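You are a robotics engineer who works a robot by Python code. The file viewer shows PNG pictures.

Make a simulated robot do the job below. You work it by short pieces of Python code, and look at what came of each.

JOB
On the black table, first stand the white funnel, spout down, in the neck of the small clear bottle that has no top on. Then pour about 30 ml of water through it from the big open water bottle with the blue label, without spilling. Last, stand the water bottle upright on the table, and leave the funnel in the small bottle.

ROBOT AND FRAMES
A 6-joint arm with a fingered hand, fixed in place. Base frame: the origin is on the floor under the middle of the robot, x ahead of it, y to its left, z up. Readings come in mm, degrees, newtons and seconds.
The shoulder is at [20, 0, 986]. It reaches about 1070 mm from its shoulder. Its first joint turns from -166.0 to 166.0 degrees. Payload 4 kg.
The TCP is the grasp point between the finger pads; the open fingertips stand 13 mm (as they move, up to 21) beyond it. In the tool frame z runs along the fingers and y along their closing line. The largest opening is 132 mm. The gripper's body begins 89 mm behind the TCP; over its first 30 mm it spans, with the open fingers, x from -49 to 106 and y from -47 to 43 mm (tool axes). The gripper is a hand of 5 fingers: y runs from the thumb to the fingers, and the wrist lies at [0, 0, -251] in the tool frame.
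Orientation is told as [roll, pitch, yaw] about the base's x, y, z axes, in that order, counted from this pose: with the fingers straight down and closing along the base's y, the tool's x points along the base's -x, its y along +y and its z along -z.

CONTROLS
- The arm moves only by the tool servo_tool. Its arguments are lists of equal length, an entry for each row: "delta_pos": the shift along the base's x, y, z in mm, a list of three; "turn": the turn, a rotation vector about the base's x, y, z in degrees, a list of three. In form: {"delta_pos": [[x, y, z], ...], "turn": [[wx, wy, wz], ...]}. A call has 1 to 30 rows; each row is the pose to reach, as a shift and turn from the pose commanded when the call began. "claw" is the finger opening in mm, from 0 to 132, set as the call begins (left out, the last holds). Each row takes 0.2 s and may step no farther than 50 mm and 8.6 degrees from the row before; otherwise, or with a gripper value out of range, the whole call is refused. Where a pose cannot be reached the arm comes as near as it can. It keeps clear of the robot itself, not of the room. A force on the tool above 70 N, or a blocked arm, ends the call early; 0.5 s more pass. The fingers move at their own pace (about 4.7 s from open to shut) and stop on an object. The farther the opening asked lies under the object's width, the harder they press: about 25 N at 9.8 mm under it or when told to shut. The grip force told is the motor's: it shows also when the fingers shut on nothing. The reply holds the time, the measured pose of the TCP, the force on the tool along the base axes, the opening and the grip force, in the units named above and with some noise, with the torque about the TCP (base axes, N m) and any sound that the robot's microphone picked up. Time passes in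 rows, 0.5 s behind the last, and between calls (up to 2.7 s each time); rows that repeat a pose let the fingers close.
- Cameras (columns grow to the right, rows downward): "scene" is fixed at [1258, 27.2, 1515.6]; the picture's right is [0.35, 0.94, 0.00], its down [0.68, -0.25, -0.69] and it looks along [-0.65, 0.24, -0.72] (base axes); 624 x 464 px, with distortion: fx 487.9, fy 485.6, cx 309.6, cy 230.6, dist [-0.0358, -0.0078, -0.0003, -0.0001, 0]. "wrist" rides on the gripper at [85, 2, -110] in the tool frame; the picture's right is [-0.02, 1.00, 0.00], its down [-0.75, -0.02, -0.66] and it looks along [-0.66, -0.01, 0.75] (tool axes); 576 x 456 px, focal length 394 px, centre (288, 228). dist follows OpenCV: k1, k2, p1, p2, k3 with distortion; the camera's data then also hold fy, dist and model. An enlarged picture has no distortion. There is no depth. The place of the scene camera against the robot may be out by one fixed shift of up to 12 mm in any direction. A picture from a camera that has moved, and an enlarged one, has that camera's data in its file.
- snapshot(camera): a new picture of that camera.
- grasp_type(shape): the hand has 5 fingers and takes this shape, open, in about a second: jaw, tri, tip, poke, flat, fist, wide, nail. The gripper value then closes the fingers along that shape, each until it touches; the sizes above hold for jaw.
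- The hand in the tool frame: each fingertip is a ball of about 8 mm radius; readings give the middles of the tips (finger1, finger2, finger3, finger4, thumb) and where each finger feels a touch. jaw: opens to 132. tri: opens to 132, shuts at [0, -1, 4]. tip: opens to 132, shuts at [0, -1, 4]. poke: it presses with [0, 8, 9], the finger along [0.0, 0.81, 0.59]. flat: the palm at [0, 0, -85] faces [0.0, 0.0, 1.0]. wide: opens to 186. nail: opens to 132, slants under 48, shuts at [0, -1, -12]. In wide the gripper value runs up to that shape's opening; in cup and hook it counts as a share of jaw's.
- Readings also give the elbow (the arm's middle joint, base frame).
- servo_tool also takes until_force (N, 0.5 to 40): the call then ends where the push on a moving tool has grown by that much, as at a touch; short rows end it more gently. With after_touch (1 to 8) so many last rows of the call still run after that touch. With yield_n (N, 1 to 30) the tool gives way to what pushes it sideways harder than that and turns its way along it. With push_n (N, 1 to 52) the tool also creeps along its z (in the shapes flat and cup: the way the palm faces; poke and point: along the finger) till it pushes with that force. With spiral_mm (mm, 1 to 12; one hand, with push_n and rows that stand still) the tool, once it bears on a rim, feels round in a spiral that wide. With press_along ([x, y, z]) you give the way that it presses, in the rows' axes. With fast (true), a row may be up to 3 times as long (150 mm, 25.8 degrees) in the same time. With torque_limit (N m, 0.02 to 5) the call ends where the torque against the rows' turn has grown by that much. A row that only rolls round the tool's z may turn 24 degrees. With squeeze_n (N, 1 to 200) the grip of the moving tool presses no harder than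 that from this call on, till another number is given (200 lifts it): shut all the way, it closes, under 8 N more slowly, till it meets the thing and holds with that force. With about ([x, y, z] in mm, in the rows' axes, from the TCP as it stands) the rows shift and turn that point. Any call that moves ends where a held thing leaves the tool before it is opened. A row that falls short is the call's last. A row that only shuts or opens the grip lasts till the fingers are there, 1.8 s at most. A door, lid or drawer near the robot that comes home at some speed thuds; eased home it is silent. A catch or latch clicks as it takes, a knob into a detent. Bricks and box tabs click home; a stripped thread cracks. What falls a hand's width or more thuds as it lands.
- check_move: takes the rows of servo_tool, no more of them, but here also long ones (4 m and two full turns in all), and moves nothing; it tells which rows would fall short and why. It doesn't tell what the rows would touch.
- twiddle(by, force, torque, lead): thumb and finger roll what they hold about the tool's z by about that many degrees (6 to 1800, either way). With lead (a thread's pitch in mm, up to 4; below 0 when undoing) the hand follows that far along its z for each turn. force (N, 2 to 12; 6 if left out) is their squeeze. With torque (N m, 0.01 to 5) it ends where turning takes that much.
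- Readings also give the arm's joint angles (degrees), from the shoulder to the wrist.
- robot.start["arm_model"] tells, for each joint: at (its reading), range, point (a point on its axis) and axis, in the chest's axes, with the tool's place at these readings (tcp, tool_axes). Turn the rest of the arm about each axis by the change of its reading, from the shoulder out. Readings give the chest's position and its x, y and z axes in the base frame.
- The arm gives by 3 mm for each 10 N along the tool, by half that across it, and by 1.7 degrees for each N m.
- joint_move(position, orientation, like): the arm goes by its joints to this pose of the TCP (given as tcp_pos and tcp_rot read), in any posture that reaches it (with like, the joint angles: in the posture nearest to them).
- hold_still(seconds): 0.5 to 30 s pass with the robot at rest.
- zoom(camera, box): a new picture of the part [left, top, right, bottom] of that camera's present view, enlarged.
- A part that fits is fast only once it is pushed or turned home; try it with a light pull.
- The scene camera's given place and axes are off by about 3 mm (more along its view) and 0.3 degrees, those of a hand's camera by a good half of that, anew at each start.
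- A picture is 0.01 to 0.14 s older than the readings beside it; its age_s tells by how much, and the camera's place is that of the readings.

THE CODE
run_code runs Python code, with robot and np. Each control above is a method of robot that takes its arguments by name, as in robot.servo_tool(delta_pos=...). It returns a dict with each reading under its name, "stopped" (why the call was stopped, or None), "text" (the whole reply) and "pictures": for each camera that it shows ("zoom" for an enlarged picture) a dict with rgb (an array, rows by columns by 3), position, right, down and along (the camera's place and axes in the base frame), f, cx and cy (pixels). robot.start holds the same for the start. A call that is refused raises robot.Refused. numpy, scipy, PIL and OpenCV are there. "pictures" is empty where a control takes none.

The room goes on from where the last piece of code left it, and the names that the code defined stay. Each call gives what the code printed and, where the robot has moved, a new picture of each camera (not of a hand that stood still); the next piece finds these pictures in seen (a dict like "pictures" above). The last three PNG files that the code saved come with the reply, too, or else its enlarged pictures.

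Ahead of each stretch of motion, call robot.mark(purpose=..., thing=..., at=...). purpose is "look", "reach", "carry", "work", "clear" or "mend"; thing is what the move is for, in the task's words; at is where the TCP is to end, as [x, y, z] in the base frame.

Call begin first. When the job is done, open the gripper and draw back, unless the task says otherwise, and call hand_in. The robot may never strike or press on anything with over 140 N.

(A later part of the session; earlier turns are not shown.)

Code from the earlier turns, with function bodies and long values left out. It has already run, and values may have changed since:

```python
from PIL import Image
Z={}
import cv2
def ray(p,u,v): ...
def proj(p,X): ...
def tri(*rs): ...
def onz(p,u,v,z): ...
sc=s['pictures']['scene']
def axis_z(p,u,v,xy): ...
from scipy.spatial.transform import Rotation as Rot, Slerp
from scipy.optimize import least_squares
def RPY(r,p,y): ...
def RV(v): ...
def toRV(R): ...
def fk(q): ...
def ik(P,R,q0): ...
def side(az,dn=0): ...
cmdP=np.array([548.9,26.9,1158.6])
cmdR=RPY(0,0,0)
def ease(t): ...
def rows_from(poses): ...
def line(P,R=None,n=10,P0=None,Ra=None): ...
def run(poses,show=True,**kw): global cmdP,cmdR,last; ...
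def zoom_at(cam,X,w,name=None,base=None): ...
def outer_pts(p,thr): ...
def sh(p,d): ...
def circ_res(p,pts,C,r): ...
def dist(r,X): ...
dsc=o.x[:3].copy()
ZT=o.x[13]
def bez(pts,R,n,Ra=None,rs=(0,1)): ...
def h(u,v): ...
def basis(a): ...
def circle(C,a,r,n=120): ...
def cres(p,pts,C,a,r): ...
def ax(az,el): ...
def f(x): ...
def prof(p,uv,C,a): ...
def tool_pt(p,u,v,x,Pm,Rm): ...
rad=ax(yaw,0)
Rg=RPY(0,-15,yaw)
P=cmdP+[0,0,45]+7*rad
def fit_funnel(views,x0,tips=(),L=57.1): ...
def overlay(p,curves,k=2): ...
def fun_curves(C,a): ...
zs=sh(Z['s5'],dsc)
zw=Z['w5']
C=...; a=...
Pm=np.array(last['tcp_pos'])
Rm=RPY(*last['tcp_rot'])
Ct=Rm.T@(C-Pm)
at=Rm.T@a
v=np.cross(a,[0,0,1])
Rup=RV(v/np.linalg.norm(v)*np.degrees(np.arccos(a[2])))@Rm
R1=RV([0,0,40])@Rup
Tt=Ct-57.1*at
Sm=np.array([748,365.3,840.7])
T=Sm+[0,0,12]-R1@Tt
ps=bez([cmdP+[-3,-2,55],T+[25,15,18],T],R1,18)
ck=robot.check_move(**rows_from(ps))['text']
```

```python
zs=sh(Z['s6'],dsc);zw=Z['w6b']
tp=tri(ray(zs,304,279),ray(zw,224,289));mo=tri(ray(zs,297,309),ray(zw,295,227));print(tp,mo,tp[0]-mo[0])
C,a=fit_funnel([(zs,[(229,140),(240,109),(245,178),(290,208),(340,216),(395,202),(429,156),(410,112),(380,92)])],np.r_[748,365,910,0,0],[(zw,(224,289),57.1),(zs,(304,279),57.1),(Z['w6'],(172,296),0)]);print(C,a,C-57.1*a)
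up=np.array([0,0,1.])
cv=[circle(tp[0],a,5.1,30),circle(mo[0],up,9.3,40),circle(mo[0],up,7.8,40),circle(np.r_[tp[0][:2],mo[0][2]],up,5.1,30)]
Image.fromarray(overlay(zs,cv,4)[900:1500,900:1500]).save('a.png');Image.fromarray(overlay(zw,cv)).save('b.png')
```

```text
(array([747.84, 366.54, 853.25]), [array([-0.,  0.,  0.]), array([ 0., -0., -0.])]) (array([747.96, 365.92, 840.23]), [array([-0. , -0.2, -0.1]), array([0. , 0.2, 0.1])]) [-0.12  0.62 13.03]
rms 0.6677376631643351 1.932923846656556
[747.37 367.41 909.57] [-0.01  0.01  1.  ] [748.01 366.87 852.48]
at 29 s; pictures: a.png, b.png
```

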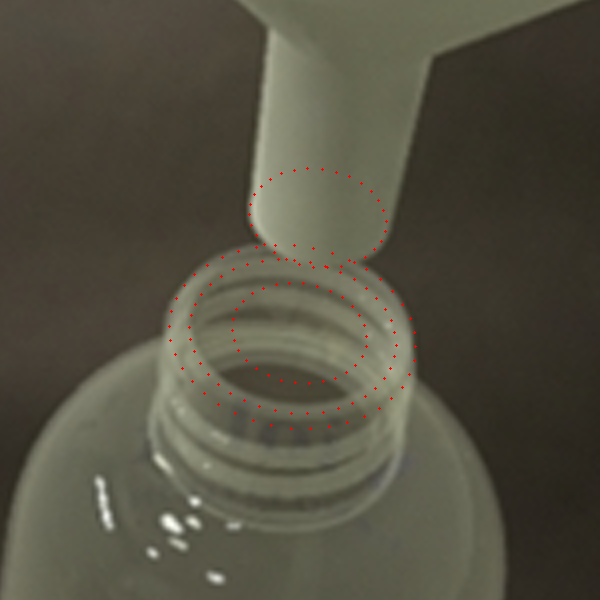

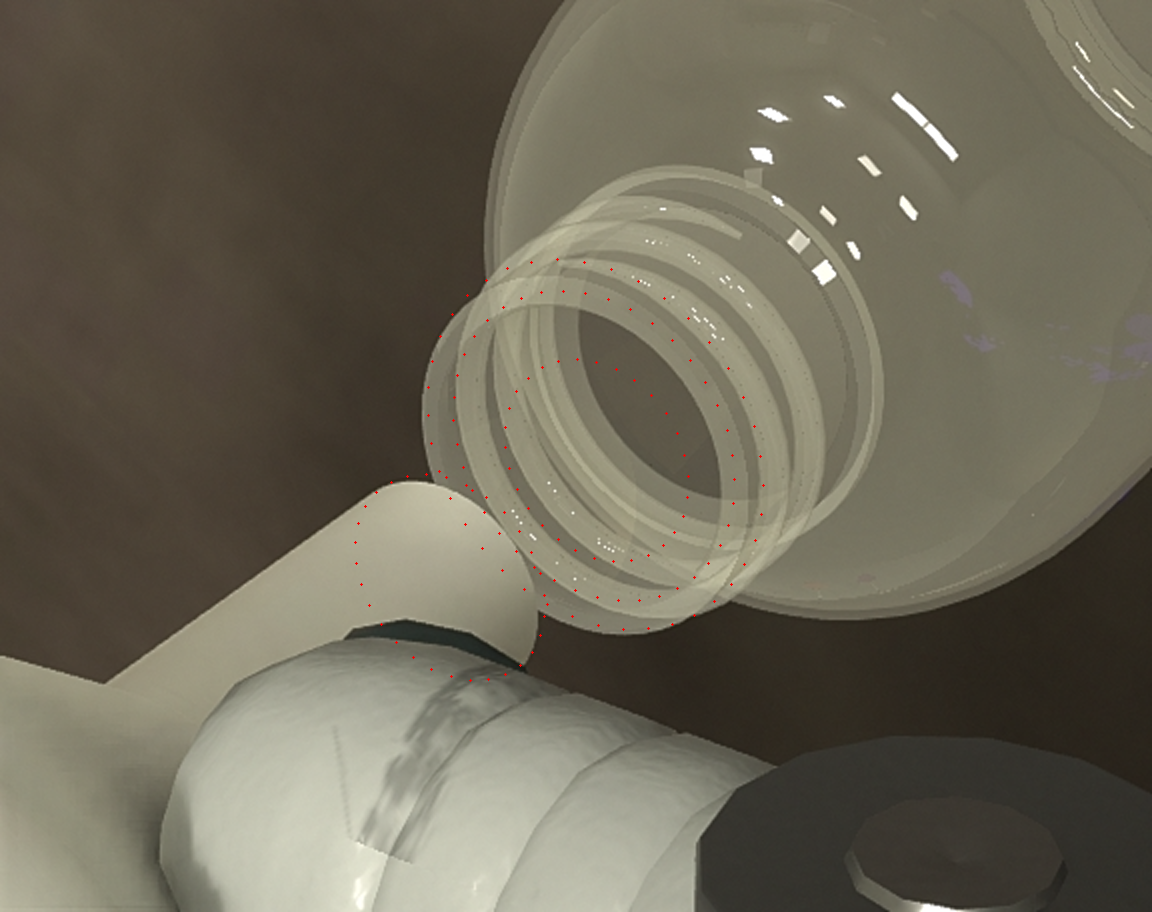

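```python
P=cmdP+[0.2,-0.7,-35.5]
robot.mark(purpose='carry',thing='white funnel',at=P.tolist())
r=run(line(P,R1,12),until_force=2)
Z['s7']=zoom_at('scene',Sm-dsc+[0,0,0],100)
Z['w7']=robot.zoom(camera='wrist',box=[140,40,440,277])['pictures']['zoom']
```

```text
clock: 31.9
tcp_pos: [729.3, 368.4, 860.2]
tcp_rot: [-34.6, -1.0, 76.8]
wrist_force: [-0.8, 0.6, -0.5]
torque: [-0.01, 0.01, 0.05]
grip_width: 0.7
grasp_force: 7.4
shape: tip
fingertips: [[34.9, 79.3, 2.9], [12.0, 3.9, 3.9], [-12.0, 7.4, 4.2], [-34.4, 77.1, 3.7], [0.2, -7.7, 2.5]]
touch: [-, [10.0, -1.9, 2.8], [-8.6, 0.5, 2.6], -, [1.5, -0.7, 1.2]]
joint angles: [-38.3, 52.5, 0.0, 72.0, 29.5, 28.3, -148.7]
elbow: [322.7, 237.5, 1231.3]
joints allow a turn about the tool's z of: [320.0, -20.0]
chest position: [1.4, -0.8, 984.7]
chest axes: [[1.0, 0.0, 0.0], [0.0, 1.0, 0.0], [0.0, 0.0, 1.0]]
cmd [729.07 367.85 859.89]
at 32 s; pictures: scene, wrist, 064_zoom.png, 065_zoom.png
```

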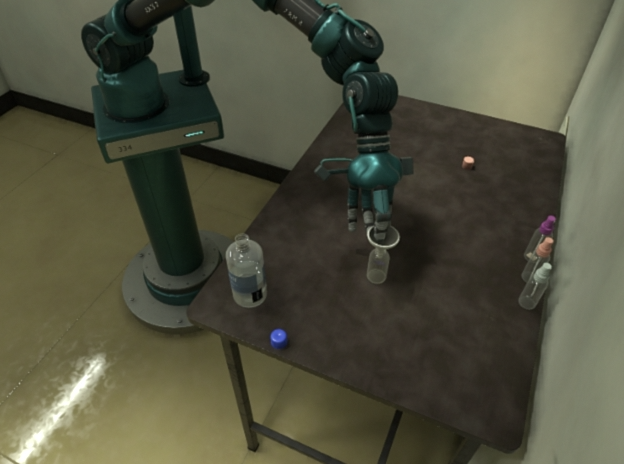

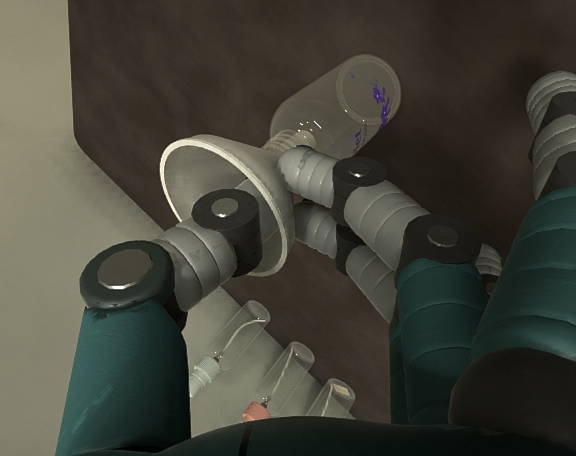

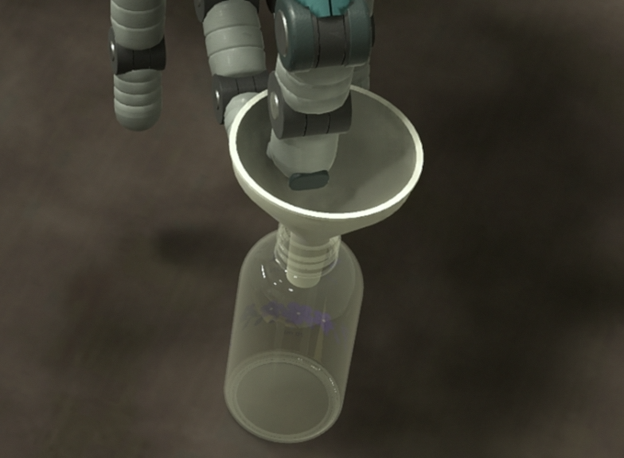

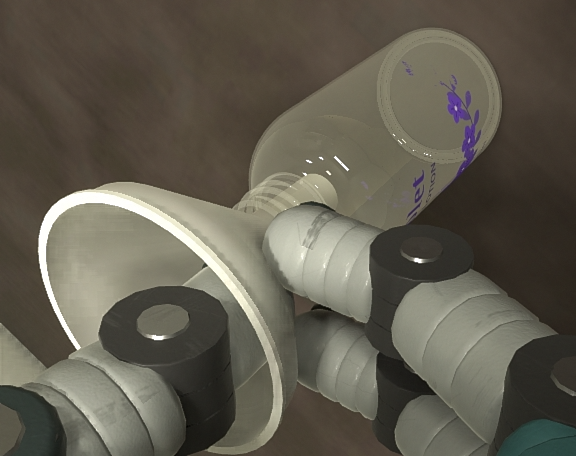

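```python
P=cmdP-75*R1[:,2]+[0,0,10]
robot.mark(purpose='clear',thing='white funnel',at=P.tolist())
r=run([(cmdP,cmdR)]*1,claw=32)
Z['s8']=zoom_at('scene',Sm-dsc+[0,0,0],100)
Z['w8']=robot.zoom(camera='wrist',box=[140,40,440,277])['pictures']['zoom']
```

```text
clock: 33.9
tcp_pos: [729.3, 368.4, 860.2]
tcp_rot: [-34.6, -1.0, 76.8]
wrist_force: [0.1, 0.7, 0.2]
mean force: [0.03, -0.05, -0.04]
torque: [0.01, 0.0, -0.03]
grip_width: 31.6
grasp_force: 0.0
shape: tip
fingertips: [[35.2, 101.3, -10.5], [11.8, 24.1, 5.3], [-11.6, 24.2, 4.7], [-34.7, 99.6, -10.5], [-0.1, -26.7, 3.2]]
joint angles: [-38.3, 52.5, 0.0, 72.0, 29.5, 28.3, -148.7]
elbow: [322.7, 237.5, 1231.3]
joints allow a turn about the tool's z of: [320.0, -20.0]
chest position: [1.4, -0.8, 984.7]
chest axes: [[1.0, 0.0, 0.0], [0.0, 1.0, 0.0], [0.0, 0.0, 1.0]]
cmd [729.07 367.85 859.89]
at 34 s; pictures: scene, wrist, 068_zoom.png, 069_zoom.png
```

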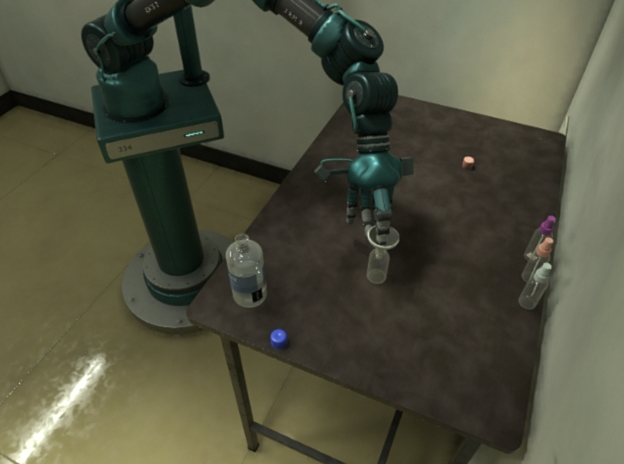

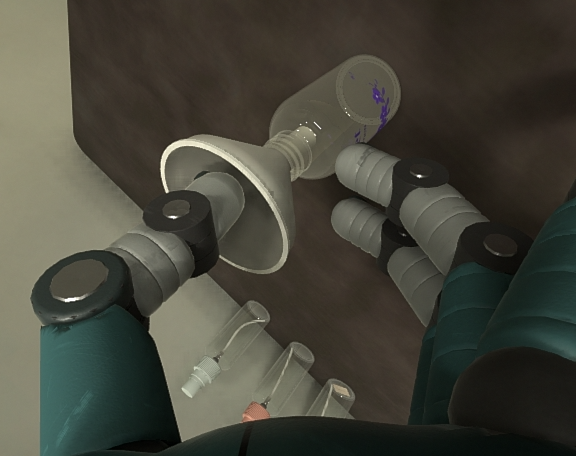

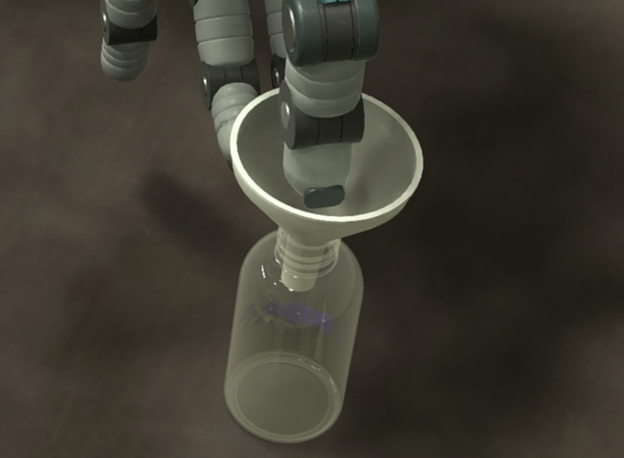

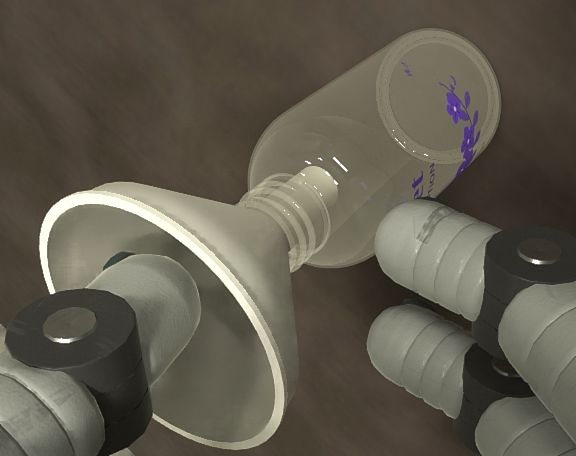

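```python
Z['big2']=robot.zoom(camera='scene',box=[193,230,301,310])['pictures']['zoom']
zb=sh(Z['big2'],dsc)
B=np.array([703.4,122.2,ZT])
def enh(im,k=2,lo=40,hi=190): return cv2.resize(np.clip((im.astype(float)-lo)*255/(hi-lo),0,255).astype(np.uint8),None,fx=k,fy=k,interpolation=cv2.INTER_CUBIC)
Image.fromarray(enh(zb['rgb'][:,160:460],3)).save('a.png')
Image.fromarray(enh(Z['wbig']['rgb'][20:420,130:410],3)).save('b.png')
```

```text
at 34 s; pictures: a.png, b.png
```

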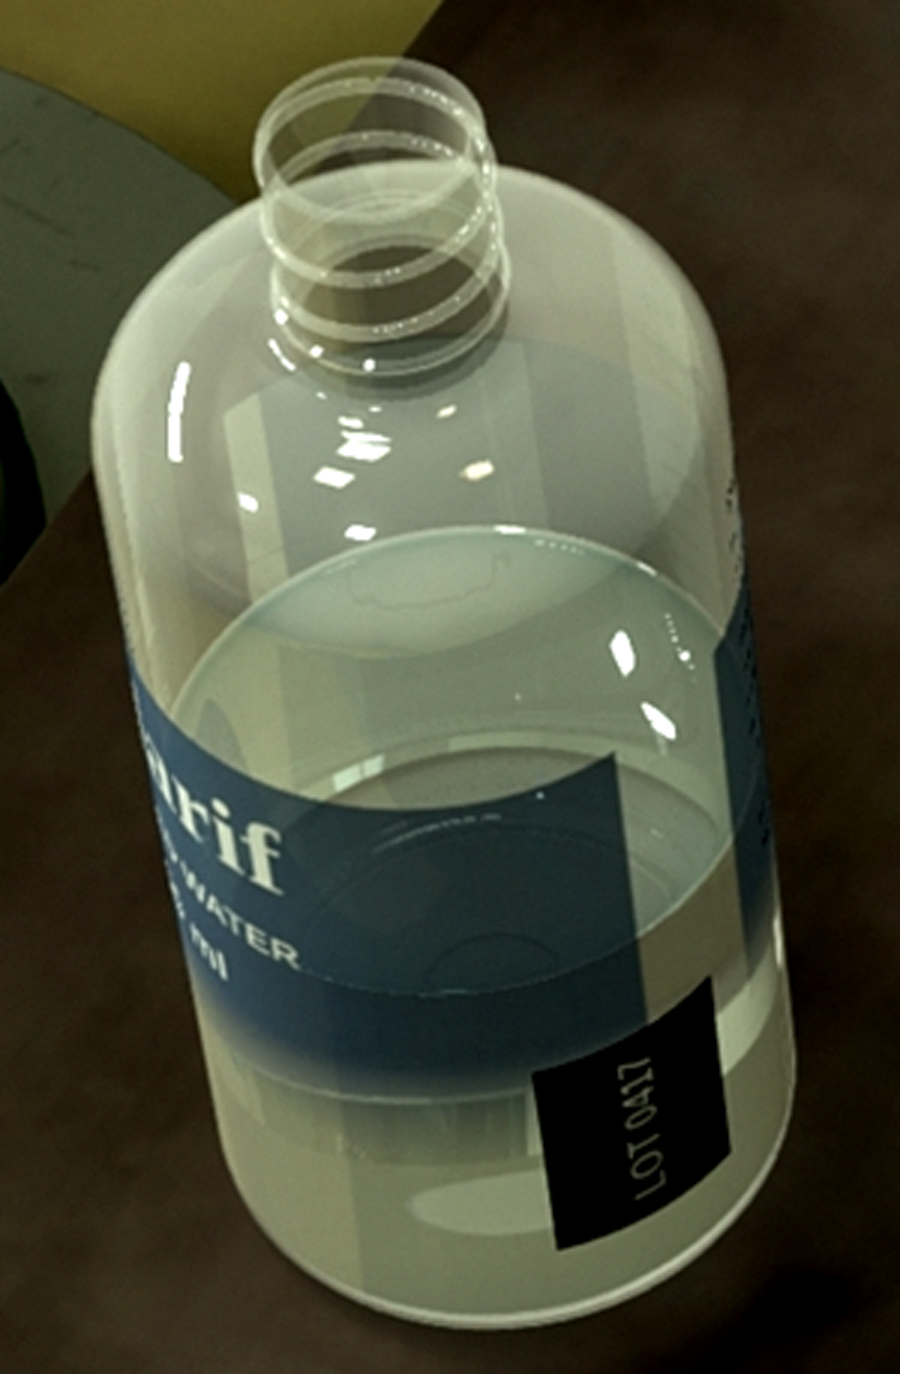

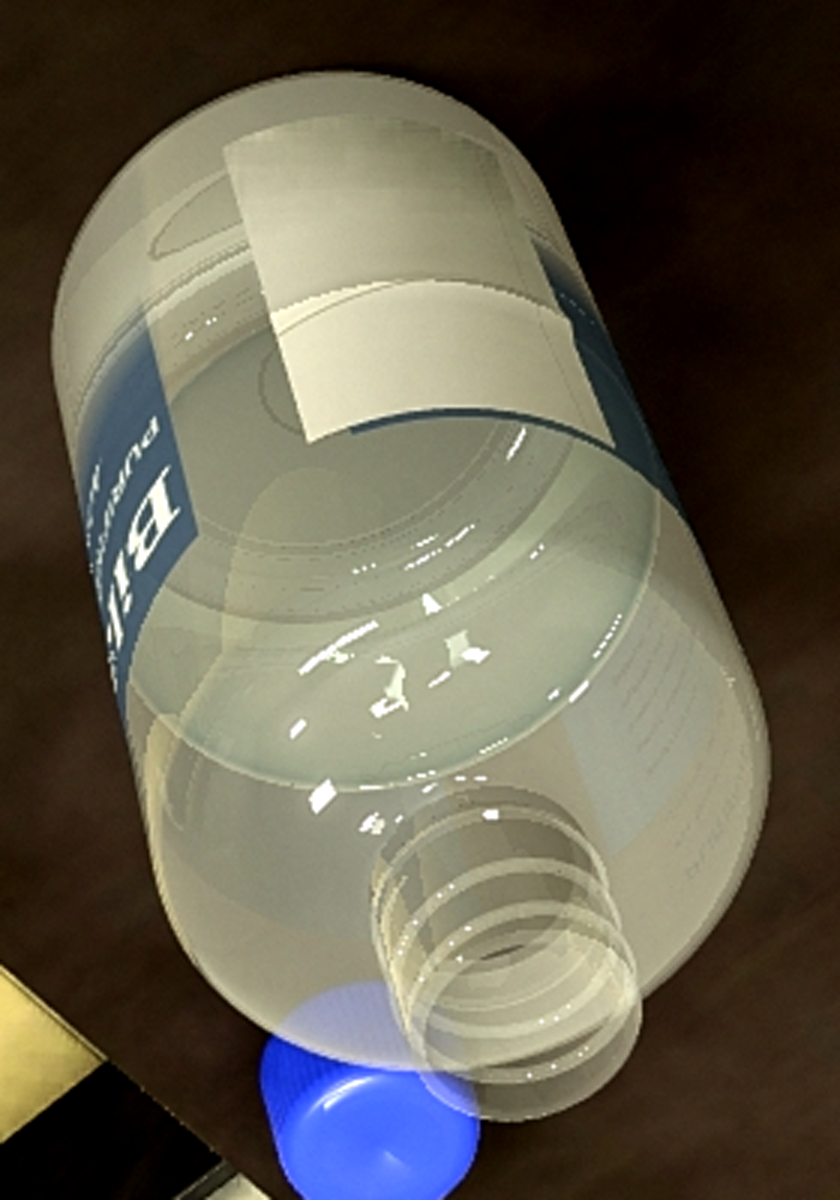

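```python
def A3(pts,u0,v0,k=3): return [((u+.5)/k-.5+u0,(v+.5)/k-.5+v0) for u,v in pts]
ws=A3([(470,525),(330,555),(230,630),(175,712),(600,542),(700,612),(440,995),(570,975),(665,920),(725,845)],160,0)
ww=A3([(400,280),(500,287),(290,305),(660,510),(630,610),(520,735),(360,790),(230,765),(135,690)],130,20)
o=least_squares(lambda x:np.r_[circ_res(zb,ws,x[:3],x[3]),circ_res(Z['wbig'],ww,x[:3],x[3])],[703,122,820,31]);print('water',o.x,o.fun)
ms=A3([(380,56),(255,155),(280,95),(450,77),(485,130),(365,222),(290,205),(450,195)],160,0)
mw=A3([(520,1122),(640,1015),(610,1085),(450,1100),(412,1030),(540,925)],130,20)
o=least_squares(lambda x:np.r_[circ_res(zb,ms,x[:3],x[3]),circ_res(Z['wbig'],mw,x[:3],x[3])],[703,122,916,11]);print('mouth',o.x,o.fun)
bs=A3([(490,1330),(350,1292),(250,1195),(620,1305),(740,1215),(793,1100)],160,0)
bw=A3([(340,72),(200,115),(100,210),(53,330),(450,98),(520,165)],130,20)
o=least_squares(lambda x:np.r_[circ_res(zb,bs,x[:3],x[3]),circ_res(Z['wbig'],bw,x[:3],x[3])],[703,122,760,32]);print('base',o.x,o.fun)
azB=np.degrees(np.arctan2(B[1],B[0]-20));RB=side(azB);GB=np.r_[B[:2],ZT+68]
print(azB)
qa=ik(P,R1,last['joint angles'])[0]
preB=GB-RB[:,2]*75+[0,0,25]
qb,e=ik(preB,RB,[-10,58,0,123,0,-91,90]);print(qa,qb,e)
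for t in np.linspace(0,1,11):
    q=qa+(qb-qa)*t;p,R,pts=fk(q);print(p,R[:,2],pts[5])
```

```text
water [703.1  121.99 819.75  31.92] [-0.19  0.38 -0.23  0.04 -0.29 -1.36 -0.02  0.34 -0.11 -0.96  0.09  0.86
 -0.17  0.78  0.33  0.55  0.54 -0.21 -0.38]
mouth [703.75 122.03 916.7   11.22] [-0.25  0.58  0.24 -0.81 -0.58 -0.05  0.43 -0.21  0.37  0.43  1.01 -0.82
 -0.75  0.42]
base [703.66 122.38 759.59  31.08] [ 0.53  0.15  0.65  0.21 -0.67 -0.57  0.39 -0.71 -1.03 -0.01  0.71  0.34]
10.138019063050555
[ -41.43   44.48    0.     76.59   32.36   31.79 -149.35] [ -10.14   55.6     0.    135.64    0.01 -101.23   90.  ] 5.042780351180067e-13
[687.2  376.4  931.52] [ 0.56 -0.11 -0.82] [ 546.94  405.01 1138.07]
[718.   351.36 901.11] [ 0.64 -0.08 -0.76] [ 556.12  371.25 1092.28]
[738.63 327.84 873.26] [ 0.72 -0.03 -0.7 ] [ 558.95  334.87 1048.81]
[749.41 305.29 848.88] [ 0.77  0.03 -0.63] [ 555.35  296.86 1008.32]
[751.05 282.97 829.09] [ 0.82  0.1  -0.57] [545.42 258.27 971.43]
[744.59 260.04 815.08] [ 0.86  0.16 -0.49] [529.46 220.08 938.67]
[731.26 235.6  807.78] [ 0.89  0.21 -0.41] [507.97 183.26 910.52]
[712.27 208.81 807.77] [ 0.92  0.24 -0.32] [481.62 148.65 887.37]
[688.62 178.98 815.13] [ 0.94  0.25 -0.22] [451.23 117.   869.5 ]
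[660.98 145.7  829.49] [ 0.97  0.23 -0.11] [417.75  88.9  857.11]
[629.57 109.   850.16] [0.98 0.18 0.  ] [382.2   64.76 850.28]
at 34 s; pictures: none, as the robot has not moved
```

```python
from scipy.interpolate import CubicSpline,PchipInterpolator
def timed(dense,vmax=40,wmax=8.2,ramp=4):
    c=[0]
    for (p0,r0),(p1,r1) in zip(dense[:-1],dense[1:]): c.append(c[-1]+np.hypot(np.linalg.norm(p1-p0)/vmax,np.linalg.norm(toRV(r1@r0.T))/wmax)+1e-9)
    c=np.array(c);n=int(np.ceil(c[-1]+ramp))
    v=np.minimum(1,np.minimum(np.arange(n)+.5,n-np.arange(n)-.5)/ramp);sv=np.cumsum(v)/v.sum()*c[-1]
    Ps=np.array([p for p,_ in dense]);sl=Slerp(c,Rot.from_matrix([r for _,r in dense]))
    return [(np.array([np.interp(x,c,Ps[:,j]) for j in range(3)]),sl(min(x,c[-1])).as_matrix()) for x in sv]
def jbez(qs,Pa,Ra,Pb,Rb,n=200):
    from math import comb
    m=len(qs)-1;out=[]
    for t in np.linspace(0,1,n):
        q=sum(comb(m,k)*t**k*(1-t)**(m-k)*np.array(qs[k]) for k in range(m+1));p,R,_=fk(q);out.append((p,Rot.from_matrix(R).as_matrix()))
    out[0]=(Pa,Ra);out[-1]=(Pb,Rb);return out
HP=np.array([[x,y,z] for x in(-45,0,45) for y in(-86,-40,0,40,82) for z in(13,-40,-90)]+[[106,y,z] for y in(-20,20) for z in(-89,-130)])
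def clear(ps):
    for p,R in ps:
        H=HP@R.T+p
        db=np.hypot(np.maximum(np.linalg.norm(H[:,:2]-B[:2],axis=1)-32,0),np.maximum(H[:,2]-917,0)).min()
        df=np.hypot(np.maximum(np.linalg.norm(H[:,:2]-Sm[:2],axis=1)-29,0),np.maximum(H[:,2]-875,0)).min()
        print(p.round(),R[:,2],'bottle %.0f funnel %.0f table %.0f'%(db,df,H[:,2].min()-ZT))
q0=ik(cmdP,cmdR,last['joint angles'])[0]
q1=ik(cmdP-60*R1[:,2]+[0,0,6],R1,q0)[0];q1b=ik(cmdP-95*R1[:,2]+[0,0,15],R1,q0)[0]
q2=np.array([-36,37.5,0,95,20,10,-100.]);P2,R2,_=fk(q2);R2=Rot.from_matrix(R2).as_matrix();print(P2)
ps1=timed(jbez([q0,q1,q1b,q2],cmdP,cmdR,P2,R2),vmax=28,ramp=4);clear(ps1)
preB=GB-RB[:,2]*70+[0,0,6]
qb=ik(preB,RB,qb)[0];q4=ik(GB-RB[:,2]*125+[0,0,30],RB,qb)[0];q4[6]=70
q3=ik(np.array([590,190,950.]),side(18,22),qb)[0];q3[6]=-20
ps2=timed(jbez([q2,q3,q4,qb],P2,R2,preB,RB),vmax=45,wmax=8.5,ramp=4);print(len(ps2));clear(ps2)
print(robot.check_move(**rows_from(ps1))['text'])
```

```text
[683.48 341.92 923.69]
[727. 368. 863.] [ 0.56 -0.11 -0.82] bottle 124 funnel 0 table 48
[722. 370. 872.] [ 0.56 -0.11 -0.82] bottle 129 funnel 0 table 57
[714. 372. 887.] [ 0.56 -0.11 -0.82] bottle 138 funnel 1 table 72
[702. 373. 908.] [ 0.56 -0.11 -0.82] bottle 151 funnel 24 table 92
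[693. 370. 926.] [ 0.58 -0.09 -0.81] bottle 159 funnel 45 table 107
[689. 364. 933.] [ 0.6  -0.07 -0.8 ] bottle 144 funnel 52 table 110
[688. 358. 933.] [ 0.62 -0.04 -0.79] bottle 128 funnel 53 table 108
[687. 352. 931.] [ 0.63 -0.01 -0.78] bottle 113 funnel 52 table 106
[686. 348. 928.] [ 0.64  0.02 -0.77] bottle 102 funnel 51 table 104
[685. 344. 926.] [ 0.65  0.04 -0.76] bottle 96 funnel 50 table 104
[684. 343. 924.] [ 0.65  0.06 -0.75] bottle 93 funnel 50 table 104
[683. 342. 924.] [ 0.66  0.06 -0.75] bottle 92 funnel 50 table 104
30
[684. 340. 923.] [ 0.66  0.06 -0.75] bottle 90 funnel 50 table 104
[684. 335. 922.] [ 0.67  0.07 -0.74] bottle 85 funnel 50 table 104
[684. 326. 920.] [ 0.68  0.09 -0.72] bottle 77 funnel 49 table 105
[683. 315. 917.] [ 0.71  0.11 -0.7 ] bottle 68 funnel 48 table 106
[682. 303. 913.] [ 0.73  0.14 -0.67] bottle 61 funnel 49 table 110
[680. 291. 909.] [ 0.75  0.16 -0.64] bottle 55 funnel 52 table 104
[677. 281. 905.] [ 0.77  0.18 -0.61] bottle 44 funnel 54 table 90
[674. 271. 901.] [ 0.79  0.2  -0.58] bottle 28 funnel 58 table 77
[670. 261. 898.] [ 0.8   0.22 -0.55] bottle 15 funnel 64 table 66
[667. 251. 895.] [ 0.82  0.23 -0.52] bottle 7 funnel 67 table 55
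[663. 242. 891.] [ 0.83  0.25 -0.49] bottle 3 funnel 71 table 47
[659. 233. 889.] [ 0.85  0.26 -0.46] bottle 5 funnel 79 table 40
[655. 224. 886.] [ 0.86  0.26 -0.43] bottle 10 funnel 88 table 35
[651. 215. 883.] [ 0.88  0.27 -0.4 ] bottle 17 funnel 100 table 33
[647. 206. 881.] [ 0.89  0.27 -0.37] bottle 20 funnel 114 table 32
[643. 197. 879.] [ 0.9   0.27 -0.33] bottle 16 funnel 125 table 33
[640. 188. 877.] [ 0.92  0.27 -0.3 ] bottle 7 funnel 138 table 31
[636. 179. 874.] [ 0.93  0.26 -0.27] bottle 4 funnel 149 table 24
[632. 170. 872.] [ 0.94  0.26 -0.24] bottle 7 funnel 157 table 19
[629. 162. 870.] [ 0.95  0.25 -0.2 ] bottle 11 funnel 159 table 15
[626. 153. 867.] [ 0.95  0.24 -0.17] bottle 18 funnel 160 table 13
[623. 144. 864.] [ 0.96  0.23 -0.14] bottle 22 funnel 161 table 12
[620. 136. 861.] [ 0.97  0.22 -0.11] bottle 30 funnel 164 table 13
[619. 128. 857.] [ 0.97  0.21 -0.08] bottle 33 funnel 167 table 15
[618. 121. 852.] [ 0.98  0.2  -0.06] bottle 36 funnel 171 table 18
[619. 115. 846.] [ 0.98  0.19 -0.03] bottle 40 funnel 175 table 22
[622. 111. 840.] [ 0.98  0.18 -0.01] bottle 37 funnel 178 table 25
[627. 109. 835.] [ 0.98  0.18 -0.  ] bottle 32 funnel 178 table 27
[632. 110. 832.] [ 0.98  0.18 -0.  ] bottle 27 funnel 177 table 29
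[634. 110. 831.] [ 0.98  0.18 -0.  ] bottle 25 funnel 175 table 29
every row is in reach
fingertips at the last pose, as now bent (base frame): [[609.0, 405.0, 879.0], [668.0, 356.0, 905.0], [683.0, 369.0, 919.0], [652.0, 444.0, 918.0], [697.0, 321.0, 930.0]]
at 34 s; pictures: scene, wrist
```

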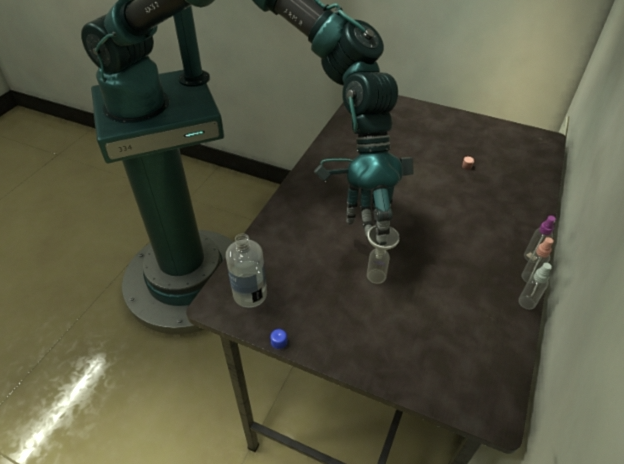

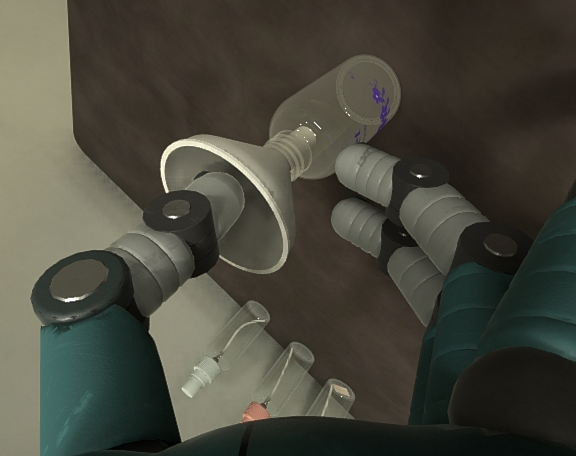

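```python
q2=np.array([-34,27.5,0,110,14,5,-82.]);P2,R2,_=fk(q2);R2=Rot.from_matrix(R2).as_matrix();print(P2)
ps1=timed(jbez([q0,q1,q1b,q2],cmdP,cmdR,P2,R2),vmax=30,ramp=4);clear(ps1)
q3=ik(np.array([560,190,960.]),side(19,24),qb)[0];q3[6]=-15
q4=ik(GB-RB[:,2]*125+[0,0,55],side(azB,4),qb)[0];q4[6]=70;print(q3,q4)
ps2=timed(jbez([q2,q3,q4,qb],P2,R2,preB,RB),vmax=45,wmax=8.5,ramp=4);print(len(ps2));clear(ps2)
print(robot.check_move(**rows_from(ps1))['text'])
print(robot.check_move(**rows_from(ps1[::3]+ps2[::2]))['text'])
```

```text
[615.   303.78 941.5 ]
[727. 368. 863.] [ 0.56 -0.11 -0.82] bottle 124 funnel 0 table 48
[722. 370. 872.] [ 0.56 -0.11 -0.82] bottle 129 funnel 0 table 57
[713. 372. 888.] [ 0.56 -0.11 -0.82] bottle 138 funnel 2 table 72
[701. 372. 909.] [ 0.56 -0.11 -0.82] bottle 150 funnel 26 table 92
[689. 366. 927.] [ 0.57 -0.09 -0.81] bottle 154 funnel 47 table 107
[680. 358. 936.] [ 0.58 -0.07 -0.81] bottle 138 funnel 60 table 115
[672. 349. 941.] [ 0.59 -0.04 -0.8 ] bottle 122 funnel 69 table 118
[664. 341. 944.] [ 0.6  -0.01 -0.8 ] bottle 106 funnel 77 table 120
[656. 332. 944.] [ 0.61  0.01 -0.79] bottle 93 funnel 85 table 122
[647. 325. 944.] [ 0.62  0.04 -0.79] bottle 84 funnel 90 table 125
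[637. 317. 944.] [ 0.62  0.07 -0.78] bottle 80 funnel 97 table 129
[627. 311. 943.] [ 0.62  0.1  -0.78] bottle 82 funnel 103 table 133
[621. 307. 942.] [ 0.62  0.12 -0.77] bottle 87 funnel 107 table 136
[616. 305. 942.] [ 0.62  0.13 -0.77] bottle 86 funnel 110 table 138
[615. 304. 941.] [ 0.62  0.13 -0.77] bottle 86 funnel 111 table 138
[-19.98  21.39   0.   142.22   1.38 -49.59 -15.  ] [ -10.14   48.85    0.    145.65    0.01 -100.49   70.  ]
28
[615. 302. 941.] [ 0.63  0.13 -0.77] bottle 85 funnel 111 table 139
[615. 298. 940.] [ 0.64  0.14 -0.76] bottle 80 funnel 111 table 140
[616. 291. 938.] [ 0.66  0.16 -0.74] bottle 75 funnel 112 table 139
[616. 282. 935.] [ 0.68  0.18 -0.71] bottle 62 funnel 115 table 128
[616. 272. 931.] [ 0.7   0.2  -0.68] bottle 48 funnel 119 table 115
[616. 263. 928.] [ 0.73  0.22 -0.65] bottle 39 funnel 119 table 103
[615. 254. 924.] [ 0.75  0.23 -0.62] bottle 37 funnel 120 table 92
[615. 245. 921.] [ 0.77  0.25 -0.59] bottle 39 funnel 124 table 83
[614. 237. 918.] [ 0.79  0.26 -0.55] bottle 43 funnel 126 table 75
[613. 228. 915.] [ 0.81  0.26 -0.52] bottle 48 funnel 129 table 69
[613. 220. 913.] [ 0.83  0.27 -0.49] bottle 50 funnel 134 table 64
[612. 211. 910.] [ 0.85  0.27 -0.45] bottle 49 funnel 142 table 62
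[612. 203. 907.] [ 0.86  0.28 -0.42] bottle 45 funnel 148 table 61
[611. 194. 905.] [ 0.88  0.27 -0.39] bottle 39 funnel 155 table 62
[611. 186. 902.] [ 0.9   0.27 -0.35] bottle 31 funnel 164 table 56
[611. 177. 899.] [ 0.91  0.27 -0.32] bottle 27 funnel 169 table 48
[611. 169. 896.] [ 0.92  0.26 -0.28] bottle 28 funnel 174 table 43
[611. 160. 893.] [ 0.93  0.25 -0.25] bottle 32 funnel 175 table 38
[611. 152. 889.] [ 0.95  0.24 -0.22] bottle 37 funnel 172 table 35
[611. 144. 884.] [ 0.95  0.23 -0.18] bottle 36 funnel 171 table 33
[612. 136. 879.] [ 0.96  0.22 -0.15] bottle 38 funnel 171 table 33
[613. 128. 873.] [ 0.97  0.21 -0.12] bottle 39 funnel 171 table 33
[615. 121. 866.] [ 0.98  0.2  -0.09] bottle 37 funnel 173 table 33
[618. 115. 857.] [ 0.98  0.19 -0.06] bottle 39 funnel 176 table 34
[623. 111. 848.] [ 0.98  0.18 -0.03] bottle 36 funnel 177 table 33
[628. 110. 839.] [ 0.98  0.18 -0.01] bottle 31 funnel 177 table 32
[633. 110. 833.] [ 0.98  0.18 -0.  ] bottle 27 funnel 176 table 30
[634. 110. 831.] [ 0.98  0.18 -0.  ] bottle 25 funnel 175 table 29
every row is in reach
fingertips at the last pose, as now bent (base frame): [[552.0, 388.0, 919.0], [602.0, 324.0, 928.0], [619.0, 331.0, 943.0], [603.0, 408.0, 963.0], [625.0, 280.0, 942.0]]
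would fall short: row 14, 15, 16, 17, 18, 19 (row 14: joint 6 at its end (1 is at the shoulder); short by 7.0 mm and 136.0 degrees; another posture of the arm reaches the last pose)
fingertips at the last pose, as now bent (base frame): [[639.0, 9.0, 870.0], [642.0, 88.0, 846.0], [641.0, 87.0, 822.0], [640.0, 9.0, 800.0], [631.0, 136.0, 833.0]]
at 34 s; pictures: scene, wrist
```

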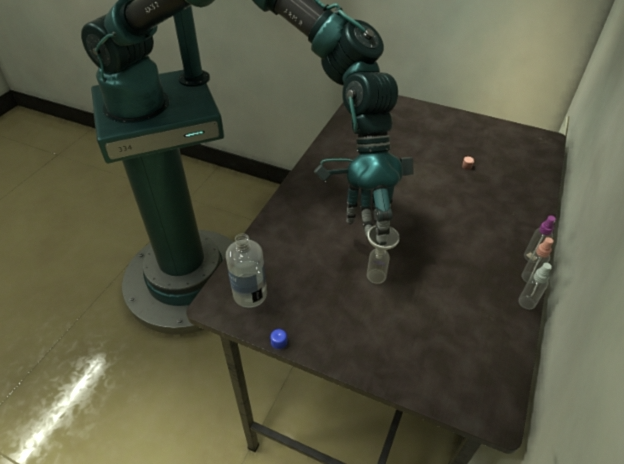

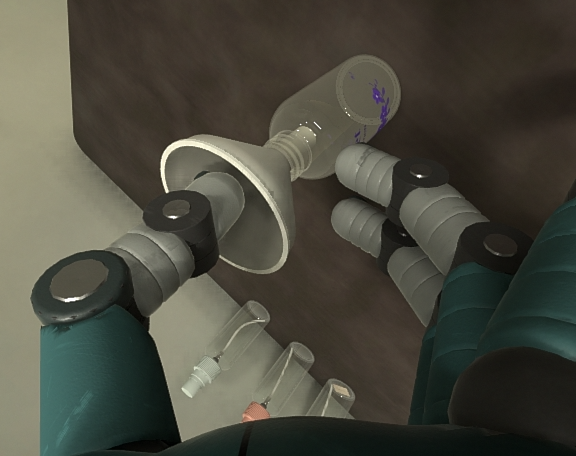

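```python
def rows_from(poses):
    ts=[];prev=np.zeros(3)
    for P_,R in poses:
        w=toRV(R@cmdR.T);n=np.linalg.norm(w)
        if n>90 and np.linalg.norm(w-360*w/n-prev)<np.linalg.norm(w-prev): w=w-360*w/n
        ts.append([float(x) for x in w]);prev=w
    return dict(delta_pos=[[float(x) for x in (P_-cmdP)] for P_,R in poses],turn=ts)
robot.mark(purpose='clear',thing='white funnel',at=P2.tolist())
r=run(ps1,show=False)
ck=robot.check_move(**rows_from(ps2))['text'];print(ck)
if 'every row is in reach' in ck:
    robot.mark(purpose='reach',thing='big water bottle',at=GB.tolist())
    robot.grasp_type(shape='jaw')
    r=run(ps2,claw=100,squeeze_n=200)
Z['s9']=zoom_at('scene',Sm-dsc+[0,0,-10],100)
Z['s9b']=zoom_at('scene',GB-dsc+[-30,0,10],160)
```

```text
every row is in reach
fingertips at the last pose, as now bent (base frame): [[642.0, 9.0, 866.0], [643.0, 88.0, 843.0], [643.0, 88.0, 819.0], [642.0, 10.0, 796.0], [633.0, 137.0, 832.0]]
clock: 44.2
tcp_pos: [634.9, 110.2, 831.6]
tcp_rot: [-94.0, 89.6, 96.1]
wrist_force: [0.9, 0.3, 0.0]
torque: [0.01, -0.02, 0.0]
grip_width: 99.8
grasp_force: 0.1
shape: jaw
fingertips: [[35.3, 57.6, 5.3], [12.1, 59.0, 4.4], [-12.0, 57.2, 5.4], [-34.4, 58.0, 5.1], [0.1, -60.1, 2.6]]
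joint angles: [-10.1, 58.4, 0.0, 133.6, -0.2, -102.0, 90.2]
elbow: [422.1, 73.1, 1188.1]
joints allow a turn about the tool's z of: [80.0, -260.0]
chest position: [1.4, -0.8, 984.7]
chest axes: [[1.0, 0.0, 0.0], [0.0, 1.0, 0.0], [0.0, 0.0, 1.0]]
cmd [634.49 109.88 831.16]
at 44 s; pictures: scene, wrist, 081_zoom.png, 082_zoom.png
```

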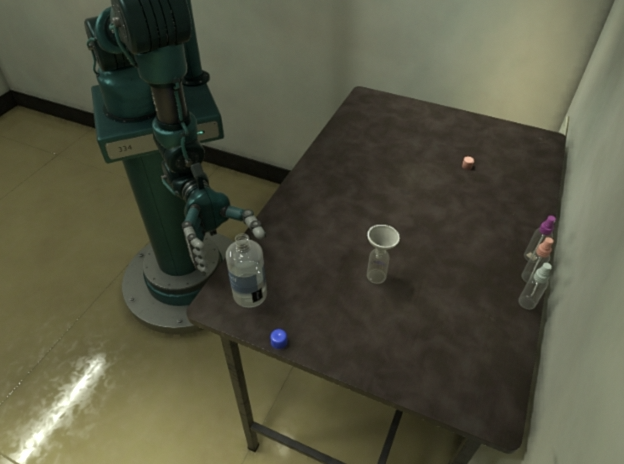

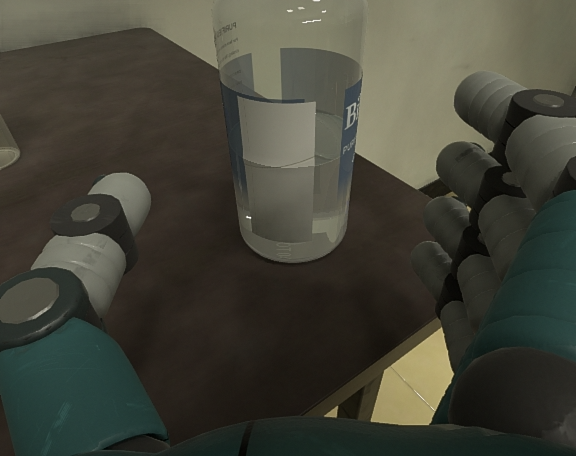

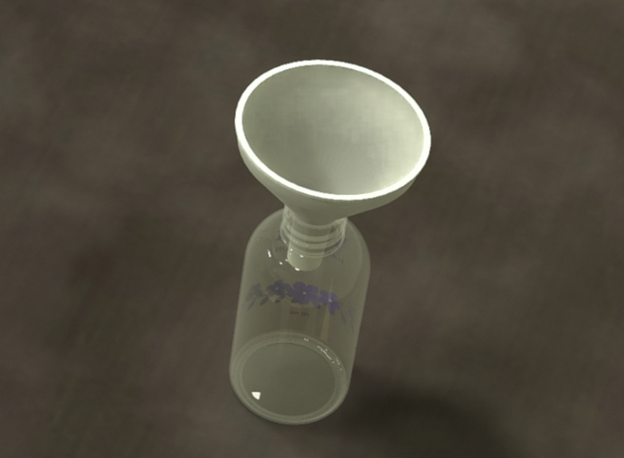

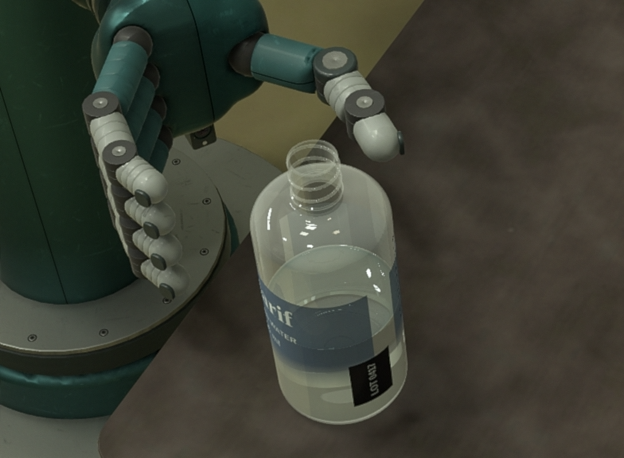

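```python
Pm=np.array(last['tcp_pos']);Rm=RPY(*last['tcp_rot']);print(toRV(Rm@cmdR.T))
w3=seen['wrist']
zz=sh(zoom_at('scene',Pm-dsc+Rm@[-30,0,-120],80),dsc)
im=overlay(zz,[np.array([[x,y,z] for x in (-50,-60,-70) for y in np.arange(-20,21,4) for z in (-120,)])@Rm.T+Pm])
Image.fromarray(enh(im,1,0,130)).save('a.png')
zw=robot.zoom(camera='wrist',box=[115,0,465,277])['pictures']['zoom'];Z['w10']=zw
cv=[circle(B+[0,0,hh],up,rr,60) for hh,rr in((3,31.3),(62.5,31.8),(100,32.2),(110,32.2))]
Image.fromarray(enh(overlay(zw,cv),1,20,160)).save('b.png')
cv=[circle(B+[0,0,hh],up,rr,60) for hh,rr in((115,32.2),(122,31),(129,26),(135,17),(159.5,11.2))]
Image.fromarray(overlay(zb,cv,3)[:800,480:1380]).save('c.png')
```

```text
[ 0.4   0.04 -0.04]
at 44 s; pictures: a.png, b.png, c.png
```

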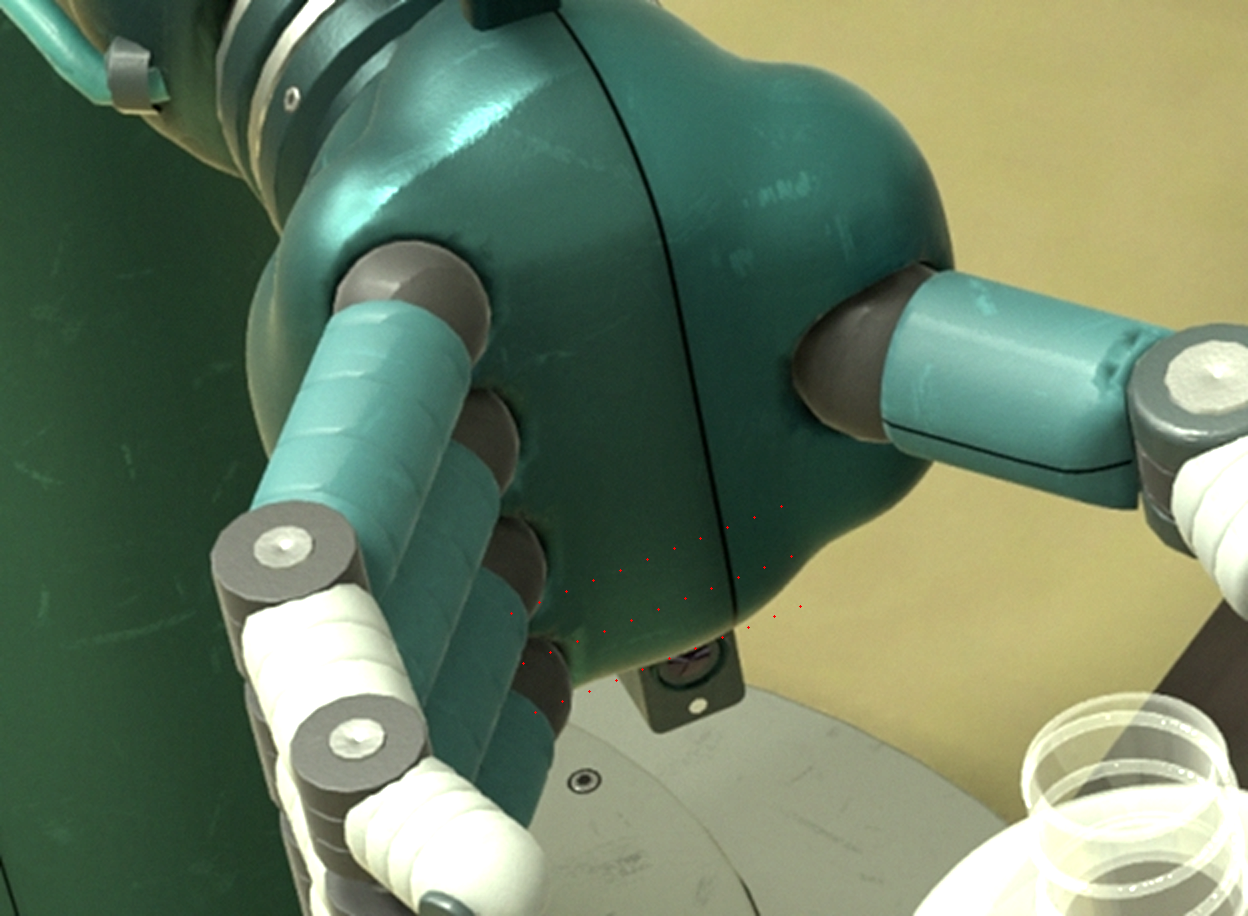

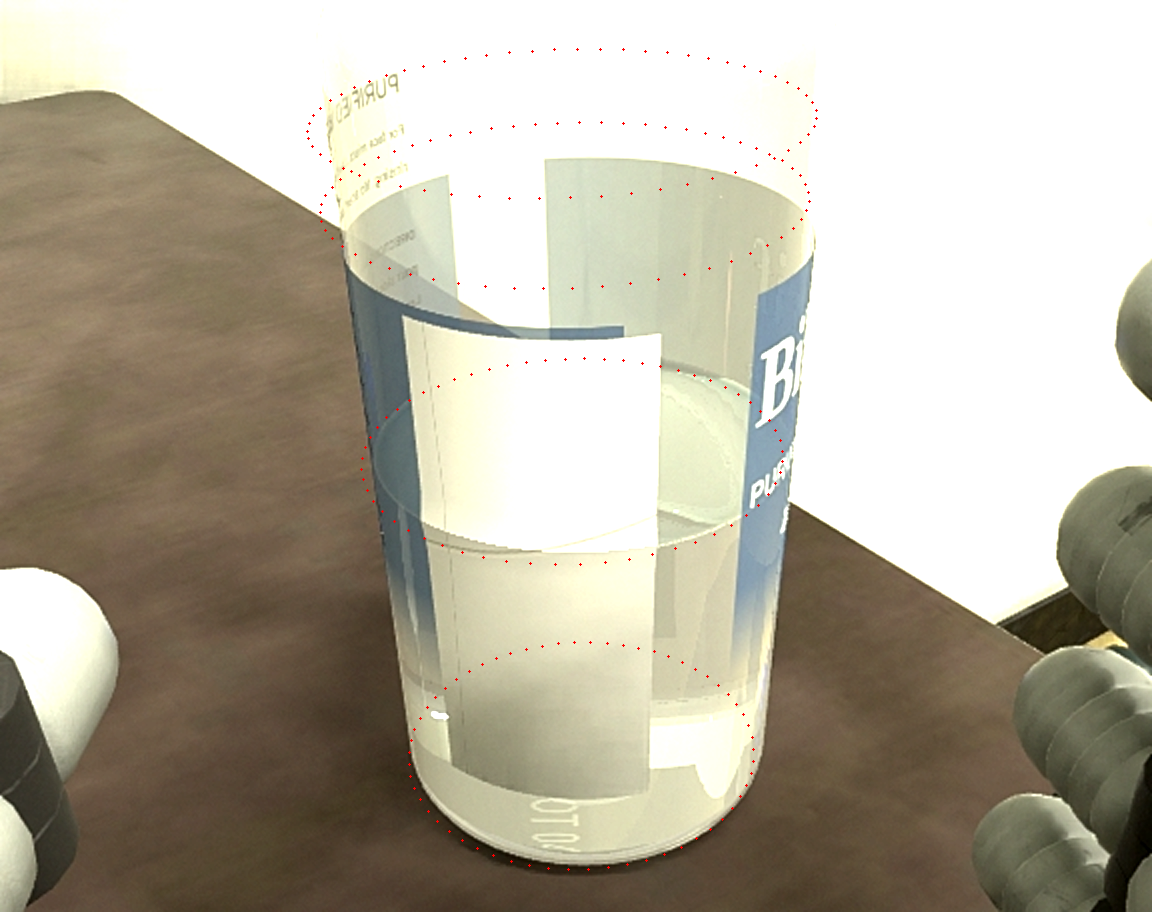

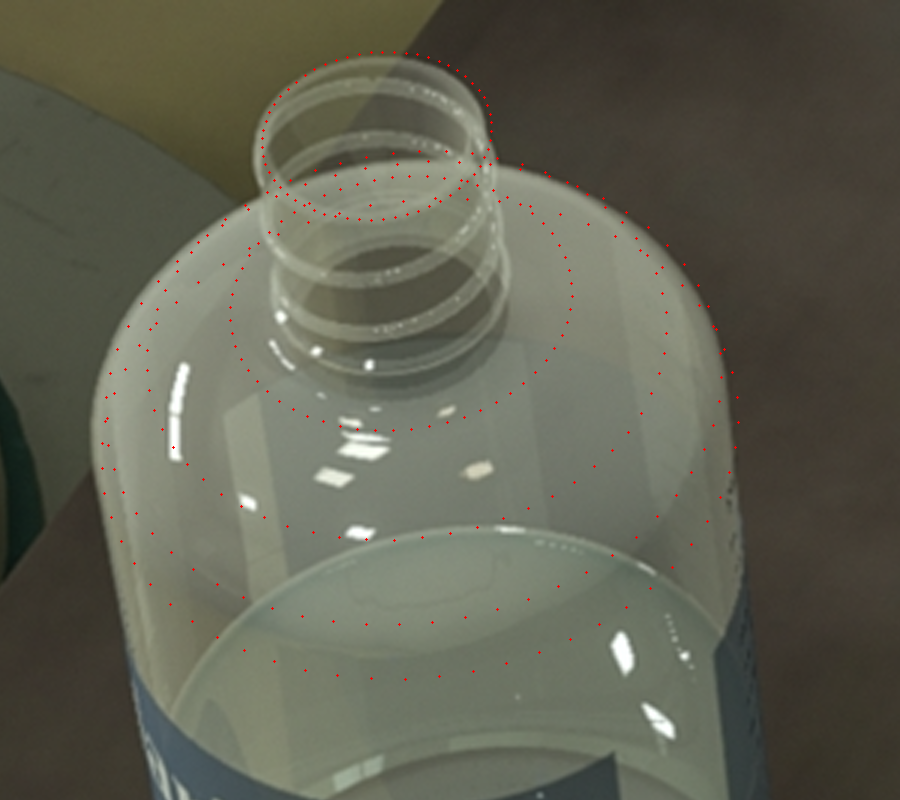

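```python
import glob,os
fn=glob.glob('**/039_zoom.png',recursive=True)+glob.glob('../**/039_zoom.png',recursive=True);print(fn[:1]);info=Image.open(fn[0]).info;print(info)
sil=[h(*x) for x in [(342,235),(368,420),(398,650),(412,750),(815,240),(795,460),(772,680),(764,750)]]
def silres(p,pts,C,a,r):
    out=[]
    for uv in pts:
        o_,d=ray(p,*uv);n=np.cross(d,a);n/=np.linalg.norm(n);out.append(abs(n@(C-o_))-r)
    return np.array(out)
ssil=A3([(100,490),(128,650),(195,1000),(217,1110),(738,480),(751,600),(779,900),(793,1040)],160,0)
o=least_squares(lambda x:np.r_[silres(zw,sil,np.r_[x[:2],800],up,x[2]),silres(zb,ssil,np.r_[x[:2],800],up,x[2])],[703,122,32]);print(o.x,o.fun)
wl=[h(*x) for x in [(376,455),(385,490),(420,522),(480,543),(560,552),(660,547),(740,520),(785,470),(665,362),(745,393),(400,405)]]
o=least_squares(lambda x:np.r_[circ_res(zw,wl,x[:3],x[3]),.5*circ_res(zb,ws,x[:3],x[3])],[703,122,820,31]);print('water',o.x,o.fun)
scs=sh(sc,dsc)
for uv in [(200,295),(240,238),(300,160)]: print('edge',onz(scs,*uv,ZT))
print('edge w',onz(w3,301,415,ZT),onz(w3,438,318,ZT))
```

```text
['pics/039_zoom.png']
{}
[705.8  120.97  31.96] [-0.25 -0.2   0.25  0.33  0.3   0.44  0.12 -0.12 -0.36 -0.1  -0.09 -0.19
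  0.17  0.2  -0.2  -0.29]
water [703.87 120.98 820.53  31.29] [-0.48 -0.31 -0.04 -0.44 -0.78  0.3   0.8   0.15 -0.38 -0.72  0.71  0.4
  0.47 -0.03 -0.04  0.51  0.07  0.07  0.44  0.38  0.1 ]
edge [671.08  31.33 757.16]
edge [553.37 141.45 757.16]
edge [347.51 350.14 757.16]
edge w [595.32  99.97 757.16] [650.79  42.37 757.16]
at 44 s; pictures: none, as the robot has not moved
```

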